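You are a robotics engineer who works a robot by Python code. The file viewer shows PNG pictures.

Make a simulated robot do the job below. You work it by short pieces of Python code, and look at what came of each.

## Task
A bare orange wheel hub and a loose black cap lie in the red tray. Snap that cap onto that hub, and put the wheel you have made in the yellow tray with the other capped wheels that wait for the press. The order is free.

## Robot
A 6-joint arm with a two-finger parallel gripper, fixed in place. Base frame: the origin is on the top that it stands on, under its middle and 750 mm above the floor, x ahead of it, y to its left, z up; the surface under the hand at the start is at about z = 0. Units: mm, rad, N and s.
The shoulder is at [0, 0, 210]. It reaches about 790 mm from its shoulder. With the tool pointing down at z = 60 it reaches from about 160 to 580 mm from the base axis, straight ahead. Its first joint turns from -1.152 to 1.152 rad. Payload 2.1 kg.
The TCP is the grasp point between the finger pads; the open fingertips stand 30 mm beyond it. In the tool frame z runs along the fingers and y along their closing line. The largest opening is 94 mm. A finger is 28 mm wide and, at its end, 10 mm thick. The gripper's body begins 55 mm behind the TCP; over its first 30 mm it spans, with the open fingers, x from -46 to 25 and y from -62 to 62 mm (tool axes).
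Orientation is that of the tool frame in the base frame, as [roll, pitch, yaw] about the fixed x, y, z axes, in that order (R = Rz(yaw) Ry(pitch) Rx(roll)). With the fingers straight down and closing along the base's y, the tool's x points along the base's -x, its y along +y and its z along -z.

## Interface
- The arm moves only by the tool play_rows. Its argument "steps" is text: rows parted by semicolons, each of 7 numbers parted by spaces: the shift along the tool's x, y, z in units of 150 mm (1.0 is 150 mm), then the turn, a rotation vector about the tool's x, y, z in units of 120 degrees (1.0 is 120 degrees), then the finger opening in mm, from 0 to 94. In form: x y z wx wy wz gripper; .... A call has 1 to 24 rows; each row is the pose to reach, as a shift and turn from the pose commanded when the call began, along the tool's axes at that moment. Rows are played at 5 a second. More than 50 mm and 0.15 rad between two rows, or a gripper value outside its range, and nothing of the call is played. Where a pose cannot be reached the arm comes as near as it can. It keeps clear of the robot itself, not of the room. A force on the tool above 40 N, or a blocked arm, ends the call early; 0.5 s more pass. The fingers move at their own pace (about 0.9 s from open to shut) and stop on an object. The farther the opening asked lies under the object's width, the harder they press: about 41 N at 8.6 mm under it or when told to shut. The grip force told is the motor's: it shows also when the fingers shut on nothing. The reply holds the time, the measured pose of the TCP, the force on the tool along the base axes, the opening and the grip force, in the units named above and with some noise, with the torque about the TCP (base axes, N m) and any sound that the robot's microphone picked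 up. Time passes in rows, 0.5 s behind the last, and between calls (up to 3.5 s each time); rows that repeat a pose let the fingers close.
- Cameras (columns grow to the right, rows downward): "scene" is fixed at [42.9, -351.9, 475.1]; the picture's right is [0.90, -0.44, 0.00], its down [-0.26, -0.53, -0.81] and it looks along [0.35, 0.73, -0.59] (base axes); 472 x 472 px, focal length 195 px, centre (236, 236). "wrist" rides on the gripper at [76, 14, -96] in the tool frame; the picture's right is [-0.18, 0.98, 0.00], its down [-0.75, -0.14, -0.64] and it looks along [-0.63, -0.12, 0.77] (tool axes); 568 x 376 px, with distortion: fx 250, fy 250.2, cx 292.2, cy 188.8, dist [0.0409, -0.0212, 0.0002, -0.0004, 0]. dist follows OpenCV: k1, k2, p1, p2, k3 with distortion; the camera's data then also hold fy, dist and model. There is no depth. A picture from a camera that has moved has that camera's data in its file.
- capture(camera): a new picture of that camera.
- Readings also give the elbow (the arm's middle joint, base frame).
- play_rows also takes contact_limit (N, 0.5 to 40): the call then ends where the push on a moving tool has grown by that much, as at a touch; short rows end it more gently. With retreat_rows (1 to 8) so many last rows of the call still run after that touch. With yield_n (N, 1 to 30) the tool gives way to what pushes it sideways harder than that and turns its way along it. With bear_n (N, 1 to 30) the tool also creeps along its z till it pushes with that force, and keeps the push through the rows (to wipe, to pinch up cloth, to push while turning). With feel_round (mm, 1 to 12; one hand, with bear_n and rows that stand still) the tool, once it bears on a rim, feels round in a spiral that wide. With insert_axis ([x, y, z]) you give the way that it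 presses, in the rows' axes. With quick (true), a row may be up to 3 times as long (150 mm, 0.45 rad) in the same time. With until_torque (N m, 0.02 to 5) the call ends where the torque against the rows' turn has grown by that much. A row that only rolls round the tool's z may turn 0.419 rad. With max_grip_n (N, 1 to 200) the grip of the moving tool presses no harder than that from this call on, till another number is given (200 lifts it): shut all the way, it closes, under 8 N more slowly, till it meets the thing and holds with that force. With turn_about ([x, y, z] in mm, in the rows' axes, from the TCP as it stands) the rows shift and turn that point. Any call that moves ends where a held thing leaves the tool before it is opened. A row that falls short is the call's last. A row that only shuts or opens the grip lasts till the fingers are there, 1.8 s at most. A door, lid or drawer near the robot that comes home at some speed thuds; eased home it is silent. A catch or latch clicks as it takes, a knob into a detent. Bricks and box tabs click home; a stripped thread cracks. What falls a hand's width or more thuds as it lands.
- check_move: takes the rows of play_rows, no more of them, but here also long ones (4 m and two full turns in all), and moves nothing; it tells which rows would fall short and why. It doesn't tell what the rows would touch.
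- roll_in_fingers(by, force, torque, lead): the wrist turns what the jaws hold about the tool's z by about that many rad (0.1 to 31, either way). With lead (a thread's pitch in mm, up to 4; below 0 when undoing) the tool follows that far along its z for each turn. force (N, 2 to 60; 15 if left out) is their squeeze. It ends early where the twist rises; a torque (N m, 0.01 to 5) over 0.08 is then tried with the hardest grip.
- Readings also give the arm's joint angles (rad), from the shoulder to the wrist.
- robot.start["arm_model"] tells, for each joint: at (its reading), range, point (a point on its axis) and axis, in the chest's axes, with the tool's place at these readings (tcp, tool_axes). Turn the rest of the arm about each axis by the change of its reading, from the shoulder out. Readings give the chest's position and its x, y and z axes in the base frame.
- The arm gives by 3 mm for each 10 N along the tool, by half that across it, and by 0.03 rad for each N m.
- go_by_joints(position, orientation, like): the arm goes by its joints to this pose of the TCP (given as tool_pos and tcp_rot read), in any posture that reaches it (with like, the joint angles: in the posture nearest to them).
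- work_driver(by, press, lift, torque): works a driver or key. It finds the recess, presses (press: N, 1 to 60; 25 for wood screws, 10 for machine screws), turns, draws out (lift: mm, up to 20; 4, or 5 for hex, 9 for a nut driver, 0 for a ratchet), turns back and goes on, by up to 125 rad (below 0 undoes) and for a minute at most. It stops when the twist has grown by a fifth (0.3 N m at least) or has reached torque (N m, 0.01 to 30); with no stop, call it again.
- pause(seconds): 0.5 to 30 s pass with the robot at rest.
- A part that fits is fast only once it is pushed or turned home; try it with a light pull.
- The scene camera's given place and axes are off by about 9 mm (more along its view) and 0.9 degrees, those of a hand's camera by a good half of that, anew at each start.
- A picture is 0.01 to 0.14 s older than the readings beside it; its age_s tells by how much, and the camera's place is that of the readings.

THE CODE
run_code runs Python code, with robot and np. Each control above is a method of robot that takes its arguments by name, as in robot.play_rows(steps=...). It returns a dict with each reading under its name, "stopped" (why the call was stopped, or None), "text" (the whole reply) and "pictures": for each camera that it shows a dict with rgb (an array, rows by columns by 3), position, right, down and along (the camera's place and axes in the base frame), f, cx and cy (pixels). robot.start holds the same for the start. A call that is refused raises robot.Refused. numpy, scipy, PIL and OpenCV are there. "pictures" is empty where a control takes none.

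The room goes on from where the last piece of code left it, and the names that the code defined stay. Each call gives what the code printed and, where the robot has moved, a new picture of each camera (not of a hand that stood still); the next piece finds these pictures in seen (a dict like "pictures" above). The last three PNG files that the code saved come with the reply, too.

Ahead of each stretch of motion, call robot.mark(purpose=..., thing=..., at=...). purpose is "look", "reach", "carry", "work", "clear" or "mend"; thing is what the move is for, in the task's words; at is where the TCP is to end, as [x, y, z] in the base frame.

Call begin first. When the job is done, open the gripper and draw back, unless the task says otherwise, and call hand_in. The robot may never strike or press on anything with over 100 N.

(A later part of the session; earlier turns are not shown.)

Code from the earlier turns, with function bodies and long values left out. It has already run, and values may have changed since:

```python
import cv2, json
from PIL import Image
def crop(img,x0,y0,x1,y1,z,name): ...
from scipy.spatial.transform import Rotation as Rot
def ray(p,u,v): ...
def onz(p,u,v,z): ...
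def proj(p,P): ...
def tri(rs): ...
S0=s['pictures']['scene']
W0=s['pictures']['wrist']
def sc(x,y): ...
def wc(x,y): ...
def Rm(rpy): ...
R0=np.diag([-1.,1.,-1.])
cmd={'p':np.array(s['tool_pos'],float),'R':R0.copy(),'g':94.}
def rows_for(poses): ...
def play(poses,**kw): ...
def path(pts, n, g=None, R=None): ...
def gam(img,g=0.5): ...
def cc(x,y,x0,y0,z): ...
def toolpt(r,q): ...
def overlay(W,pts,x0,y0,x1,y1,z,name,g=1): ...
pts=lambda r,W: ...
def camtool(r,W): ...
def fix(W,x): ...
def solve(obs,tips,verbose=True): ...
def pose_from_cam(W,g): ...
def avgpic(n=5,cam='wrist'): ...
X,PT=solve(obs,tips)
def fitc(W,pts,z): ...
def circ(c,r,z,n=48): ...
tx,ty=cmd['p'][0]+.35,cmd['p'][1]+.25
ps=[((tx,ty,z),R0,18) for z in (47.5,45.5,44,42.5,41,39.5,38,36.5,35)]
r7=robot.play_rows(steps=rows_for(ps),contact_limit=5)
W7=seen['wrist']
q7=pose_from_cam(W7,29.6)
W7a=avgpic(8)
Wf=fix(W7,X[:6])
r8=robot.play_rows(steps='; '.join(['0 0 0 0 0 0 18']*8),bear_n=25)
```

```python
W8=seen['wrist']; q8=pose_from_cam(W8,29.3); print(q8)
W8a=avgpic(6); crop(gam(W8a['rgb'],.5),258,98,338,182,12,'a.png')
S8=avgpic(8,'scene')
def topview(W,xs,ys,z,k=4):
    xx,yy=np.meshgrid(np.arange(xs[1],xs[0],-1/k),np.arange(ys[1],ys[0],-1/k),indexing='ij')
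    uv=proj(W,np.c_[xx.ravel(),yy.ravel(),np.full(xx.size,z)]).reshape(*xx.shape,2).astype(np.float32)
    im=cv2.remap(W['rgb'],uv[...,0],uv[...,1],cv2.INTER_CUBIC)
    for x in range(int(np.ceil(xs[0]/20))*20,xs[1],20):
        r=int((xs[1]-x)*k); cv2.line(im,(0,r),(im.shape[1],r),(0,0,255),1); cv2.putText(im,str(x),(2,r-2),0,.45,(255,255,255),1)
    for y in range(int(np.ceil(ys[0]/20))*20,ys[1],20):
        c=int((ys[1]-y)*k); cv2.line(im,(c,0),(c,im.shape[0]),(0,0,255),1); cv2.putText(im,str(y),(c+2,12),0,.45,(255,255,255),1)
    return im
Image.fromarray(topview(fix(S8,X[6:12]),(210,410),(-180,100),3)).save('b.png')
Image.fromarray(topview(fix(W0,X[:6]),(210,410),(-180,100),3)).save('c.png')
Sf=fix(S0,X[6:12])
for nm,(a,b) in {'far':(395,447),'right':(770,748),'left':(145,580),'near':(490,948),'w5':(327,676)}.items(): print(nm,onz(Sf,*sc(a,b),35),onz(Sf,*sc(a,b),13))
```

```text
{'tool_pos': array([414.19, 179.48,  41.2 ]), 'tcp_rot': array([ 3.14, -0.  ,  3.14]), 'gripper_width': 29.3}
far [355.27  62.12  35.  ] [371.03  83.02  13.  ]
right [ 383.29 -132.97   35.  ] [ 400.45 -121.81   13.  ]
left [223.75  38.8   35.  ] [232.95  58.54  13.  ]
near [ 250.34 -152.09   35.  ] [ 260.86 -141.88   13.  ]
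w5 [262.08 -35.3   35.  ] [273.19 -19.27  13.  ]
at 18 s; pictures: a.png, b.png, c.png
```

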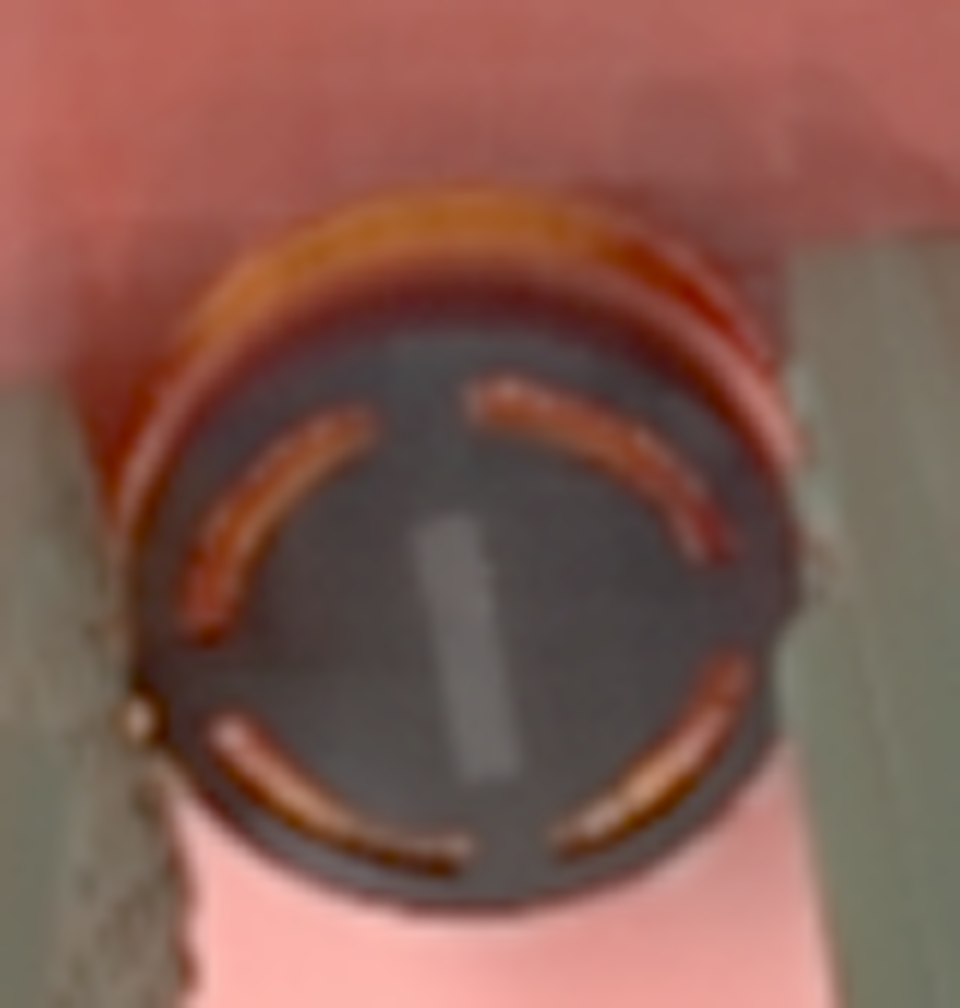

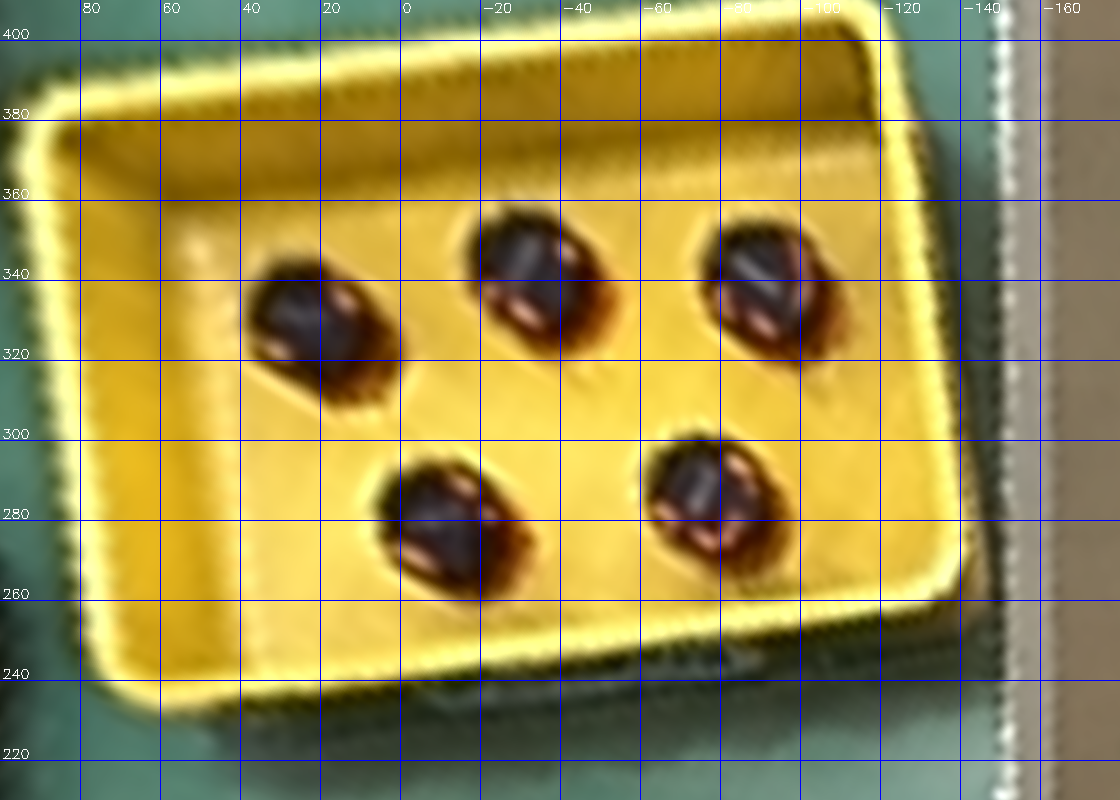

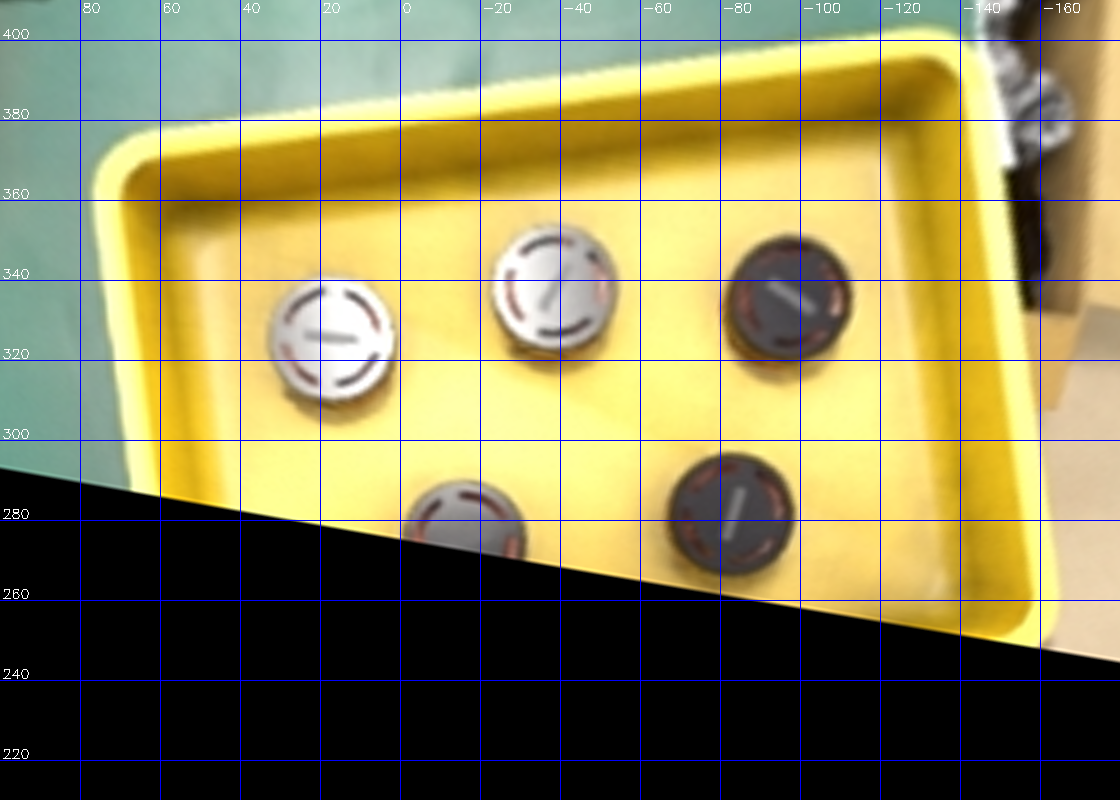

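```python
wheels=np.array([(324,16.5),(336.5,-38.3),(334,-96),(281,-82),(274,-16.5)])
fl=np.array([(354,52),(376,-123),(254,-138),(232,37)],float)
def wall(P):
    d=[]
    for a,b in zip(fl,np.roll(fl,-1,0)):
        t=(b-a)/np.linalg.norm(b-a); n=np.array([t[1],-t[0]]); n*=np.sign(n@(fl.mean(0)-a)); d.append((P-a)@n)
    return np.min(d,0)
fx,fy=np.meshgrid(np.linspace(-14,14,9),[-29,-23,-15,15,23,29]); F=np.c_[fx.ravel(),fy.ravel()]
best=[]
for x in range(250,365,2):
  for y in range(-125,40,2):
    c=np.array([x,y]); m0=min(np.linalg.norm(wheels-c,axis=1).min()-30,wall(c)-15)
    if m0<3: continue
    for a in range(-90,91,5):
        ca,sa=np.cos(np.radians(a)),np.sin(np.radians(a)); P=c+F@np.array([[ca,sa],[-sa,ca]])
        best.append((min(m0,np.linalg.norm(P[:,None]-wheels,axis=2).min()-15,wall(P).min()+2),x,y,a))
best.sort(reverse=True); print([(round(b[0],1),*b[1:]) for b in best[:10]])
cmd.update(p=np.array([414.2,179.5,41.2-7]),R=R0.copy(),g=18)
Rp=Rot.from_euler('z',-83,degrees=True).as_matrix()@R0
ps=path([(414.2,179.5,165),(272,20,170),(272,20,80)],16,R=Rp)
for p_,R_,g_ in ps: print(p_,round(np.degrees(Rot.from_matrix(R_@R0.T).as_rotvec()[2]),1))
print(robot.check_move(steps=rows_for(ps))['text'])
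```

```text
[(np.float64(6.0), 268, 19, -85), (np.float64(5.8), 268, 19, -80), (np.float64(5.8), 272, 21, -80), (np.float64(5.8), 272, 21, -85), (np.float64(5.7), 270, 19, 90), (np.float64(5.7), 270, 19, -75), (np.float64(5.7), 270, 19, -80), (np.float64(5.7), 270, 19, -85), (np.float64(5.7), 270, 19, -90), (np.float64(5.6), 274, 21, 90)]
[413.98 179.25  43.05] -2.4
[412.8  177.93  55.83] -5.9
[409.76 174.52  71.53] -10.4
[403.93 167.98  88.66] -15.7
[394.81 157.76 105.27] -21.6
[382.62 144.08 119.62] -28.0
[368.08 127.77 130.58] -34.7
[352.12 109.87 137.69] -41.5
[335.6   91.34 140.83] -48.3
[319.34  73.1  140.01] -55.0
[304.18  56.09 135.23] -61.4
[291.05  41.37 126.6 ] -67.3
[281.04  30.15 114.65] -72.6
[274.98  23.35 101.13] -77.1
[272.48  20.54  88.82] -80.6
[272.  20.  80.] -83.0
every row is in reach
at 18 s; pictures: scene, wrist
```

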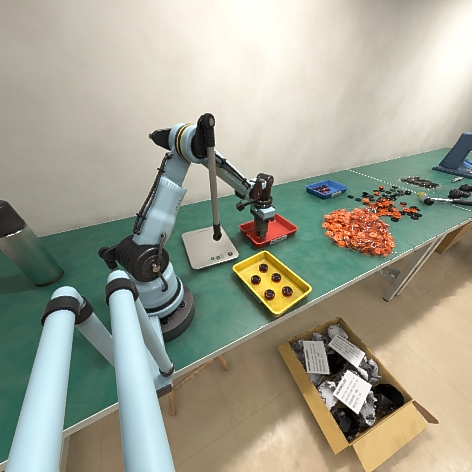

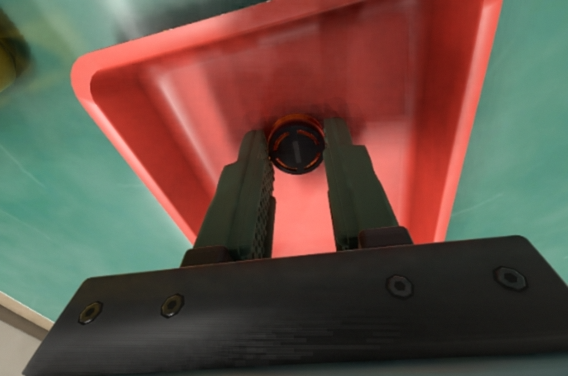

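```python
ps=path([(414.2,179.5,140),(271,20,145),(271,20,78)],16,R=Rp)
ang=[0,2,7,13.5,20.5,28,35.5,43,50.5,58,65,71,76,80,82.3,83]
ps=[(p_,Rot.from_euler('z',-a,degrees=True).as_matrix()@R0,g_) for (p_,R_,g_),a in zip(ps,ang)]
robot.mark(purpose='carry',thing='capped wheel to yellow tray',at=[271,20,41])
r9=play(ps); print(r9['stopped'])
```

```text
time: 21.5
tool_pos: [270.7, 18.6, 76.5]
tcp_rot: [-3.14, 0.003, 1.694]
ft_force: [0.3, 0.1, 0.1]
moment: [-0.01, -0.02, 0.02]
gripper_width: 29.3
finger_force: 41.1
joint angles: [-0.072, 0.021, 0.0, 2.417, -0.002, 1.571, 1.52]
elbow: [10.6, -1.2, 460.3]
joints allow a turn about the tool's z of: [1.396, -4.538]
chest position: [-0.2, 0.3, 210.0]
chest axes: [[1.0, 0.0, 0.0], [0.0, 1.0, 0.0], [0.0, 0.0, 1.0]]
None
at 22 s; pictures: scene, wrist
```

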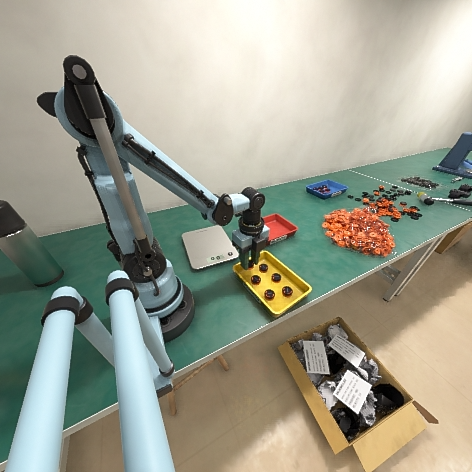

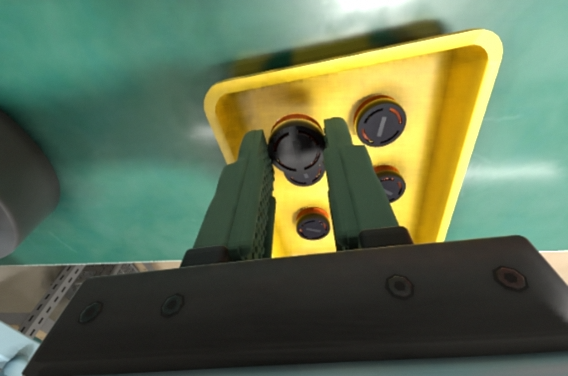

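```python
W9=seen['wrist']; q9=pose_from_cam(W9,29.3); print(q9)
W9a=avgpic(6); Wf=fix(W9a,X[:6])
crop(gam(W9a['rgb'],.6),200,60,440,250,5,'a.png')
Image.fromarray(topview(Wf,(210,380),(-60,100),3,6)).save('b.png')
S9=avgpic(6,'scene'); crop(S9['rgb'],225,205,325,320,9,'c.png')
for z in (15,17.6): print(onz(Wf,383,127,z),onz(Wf,313,229,z))
for uv in [(215,105),(300,73),(400,51),(480,38),(222,150)]: print(onz(Wf,*uv,35))
```

```text
{'tool_pos': array([270.7 ,  19.6 ,  75.88]), 'tcp_rot': array([3.14, 0.  , 1.69]), 'gripper_width': 29.3}
[325.84  12.87  15.  ] [281.64 -83.32  15.  ]
[324.88  14.21  17.6 ] [281.46 -80.29  17.6 ]
[229.27  40.14  35.  ]
[273.7   53.48  35.  ]
[319.14  60.21  35.  ]
[352.9   63.35  35.  ]
[226.56  13.38  35.  ]
at 22 s; pictures: a.png, b.png, c.png
```

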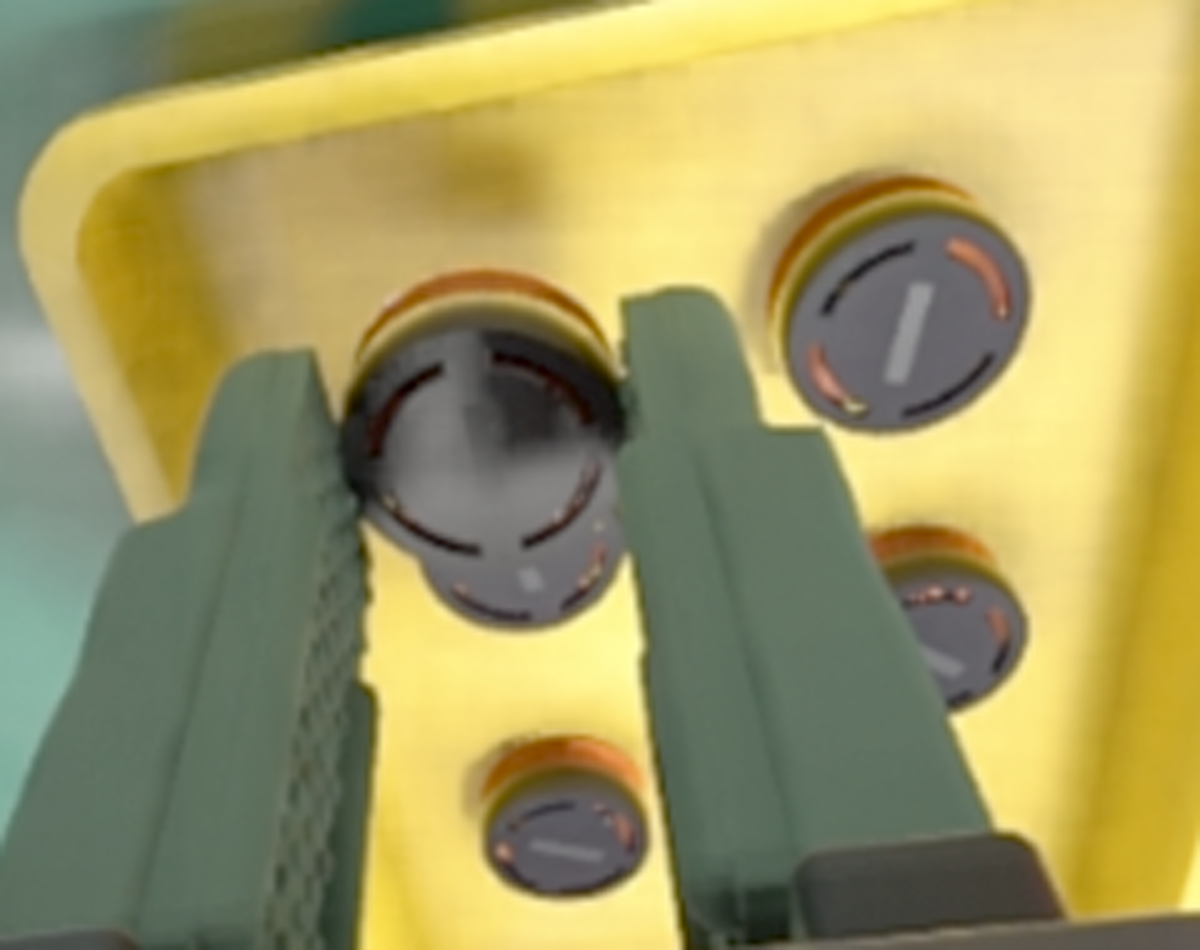

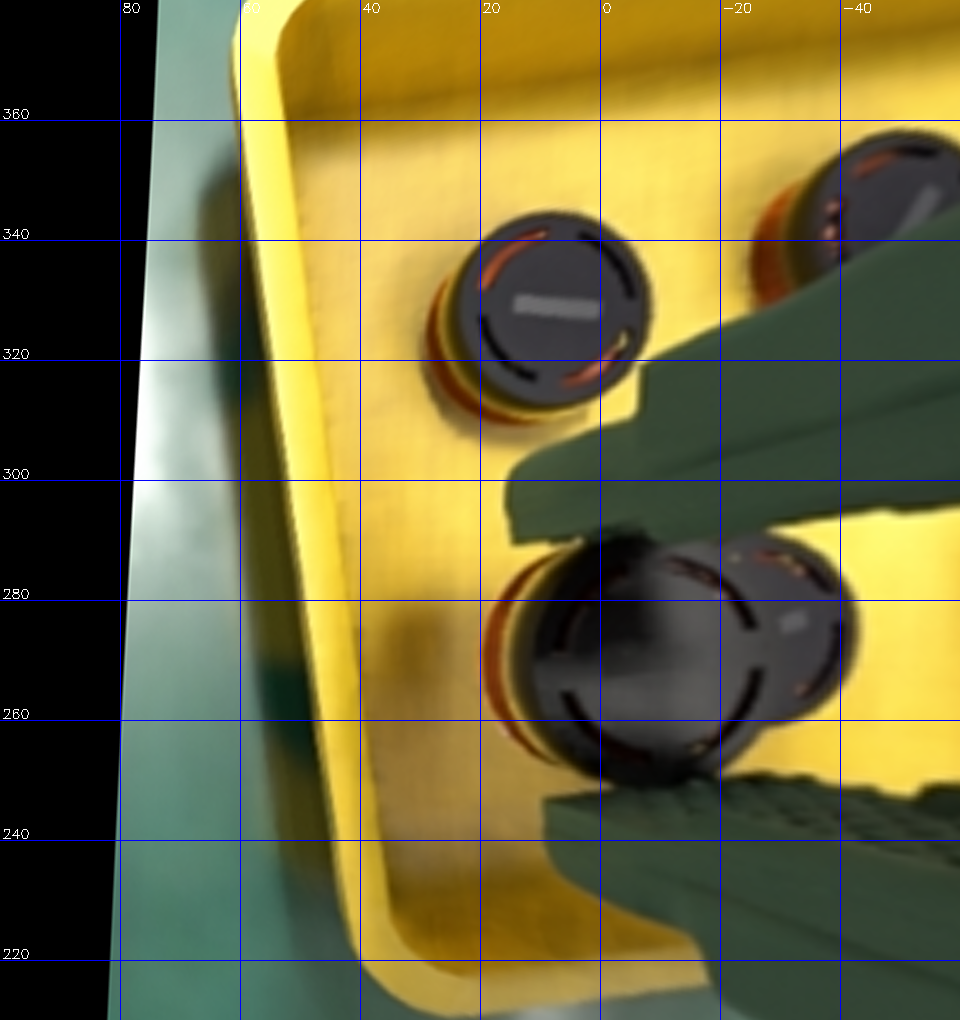

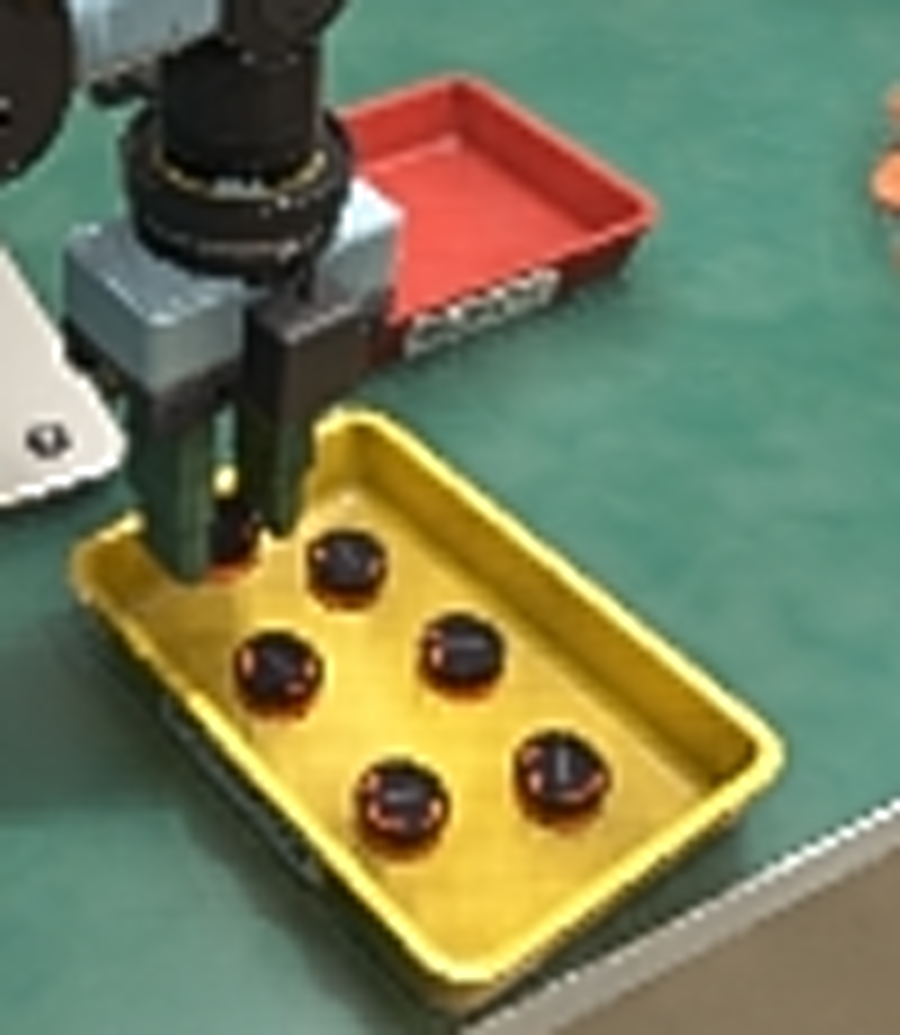

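```python
cmd.update(p=np.array(q9['tool_pos']),R=Rp.copy(),g=18)
tx,ty=270.9,18.8
ps=[((tx,ty,z),Rp,18) for z in (71,66,61,56,51,47,44.5,43,41.5,40,38.5,37)]
robot.mark(purpose='carry',thing='capped wheel to yellow tray',at=[271,18,41])
r10=robot.play_rows(steps=rows_for(ps),contact_limit=3); print(r10['text'])
```

```text
time: 24.4
tool_pos: [271.9, 18.8, 41.5]
tcp_rot: [-3.14, 0.003, 1.694]
ft_force: [-0.4, -0.3, 1.3]
moment: [0.04, 0.04, 0.04]
gripper_width: 29.3
finger_force: 40.5
joint angles: [-0.068, 0.197, 0.0, 2.625, -0.002, 1.571, 1.517]
elbow: [49.5, 2.8, 456.4]
joints allow a turn about the tool's z of: [1.396, -4.538]
chest position: [-0.2, 0.3, 210.0]
chest axes: [[1.0, 0.0, 0.0], [0.0, 1.0, 0.0], [0.0, 0.0, 1.0]]
stopped in row 12: the force on the tool changed by as much as was asked; the commanded pose now lies on the row's line, as far along as the tool got
at 24 s; pictures: scene, wrist
```

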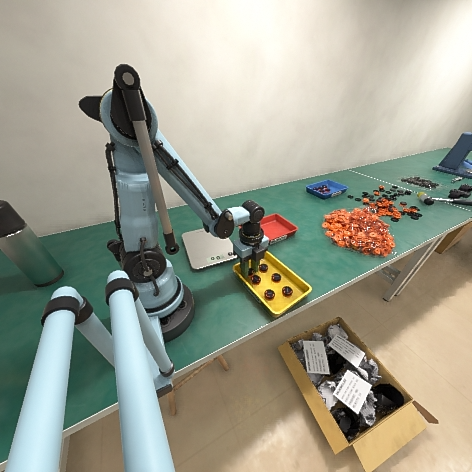

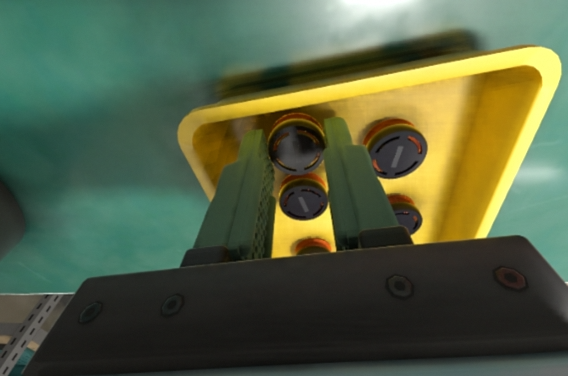

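```python
cmd.update(p=np.array([271.5,18.8,41.5]),R=Rp.copy(),g=18)
x,y=271.5,18.8
ps=[((x,y,41.5),Rp,37),((x,y,41.5),Rp,37),((x,y,45),Rp,37),((x,y,55),Rp,37),((x,y,72),Rp,37),((x,y,94),Rp,37),((x,y,116),Rp,60),((x,y,134),Rp,80),((x,y,146),Rp,94),((x,y,150),Rp,94)]
robot.mark(purpose='clear',thing='capped wheel',at=[271,19,150])
r11=play(ps)
```

```text
time: 27.2
tool_pos: [272.9, 17.5, 150.4]
tcp_rot: [-3.14, 0.003, 1.694]
ft_force: [-0.1, -0.3, -0.4]
moment: [0.03, -0.03, -0.01]
gripper_width: 93.5
finger_force: 0.1
joint angles: [-0.065, -0.218, 0.0, 2.014, -0.002, 1.571, 1.513]
elbow: [-55.6, -1.8, 452.5]
joints allow a turn about the tool's z of: [1.396, -4.363]
chest position: [-0.2, 0.3, 210.0]
chest axes: [[1.0, 0.0, 0.0], [0.0, 1.0, 0.0], [0.0, 0.0, 1.0]]
at 27 s; pictures: scene, wrist
```

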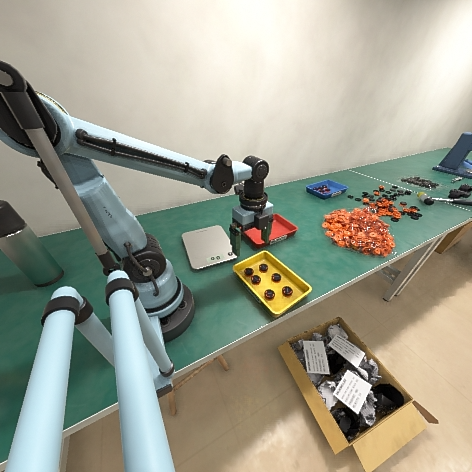

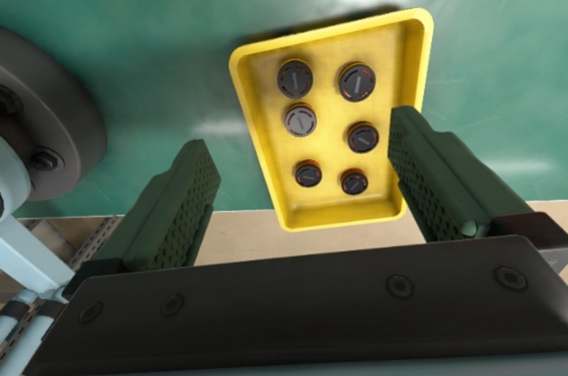

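```python
We=avgpic(5); Se=avgpic(5,'scene')
crop(gam(We['rgb'],.7),260,45,400,205,7,'a.png')
a=np.hstack([S0['rgb'][195:325,175:335],Se['rgb'][195:325,175:335]]); crop(a,0,0,320,130,5,'b.png')
d=np.abs(S0['rgb'].astype(int)-Se['rgb']).max(2); crop(np.clip(d*3,0,255).astype(np.uint8),0,0,472,472,2,'c.png')
```

```text
at 27 s; pictures: a.png, b.png, c.png
```

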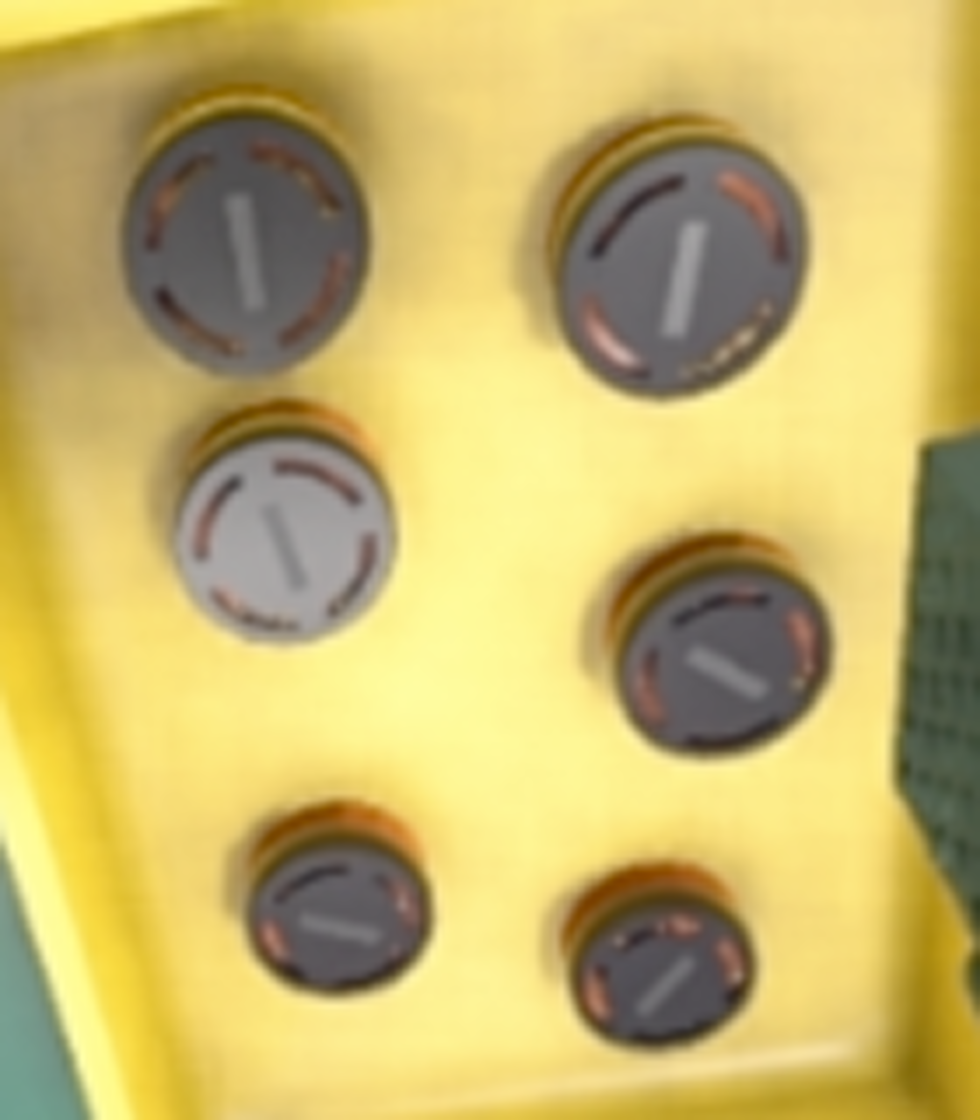

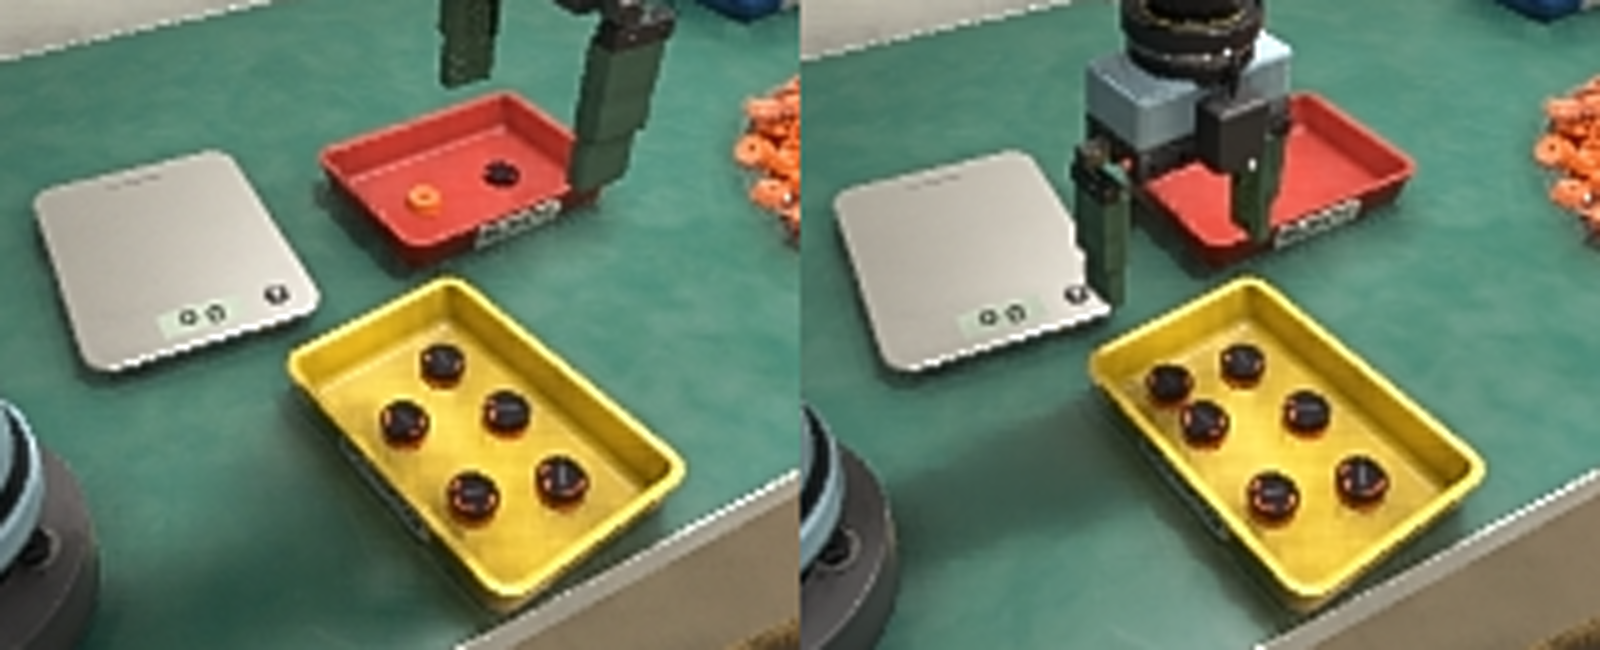

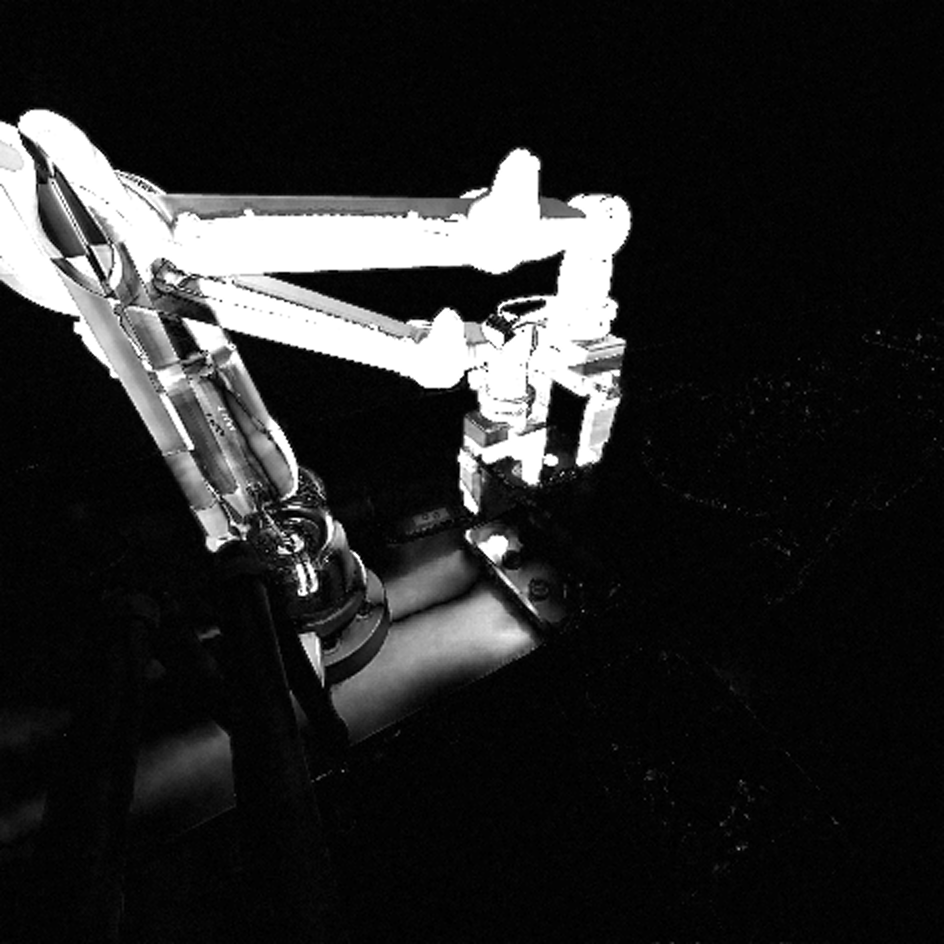

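Request:
hand_in()

```text
Handed in.
```

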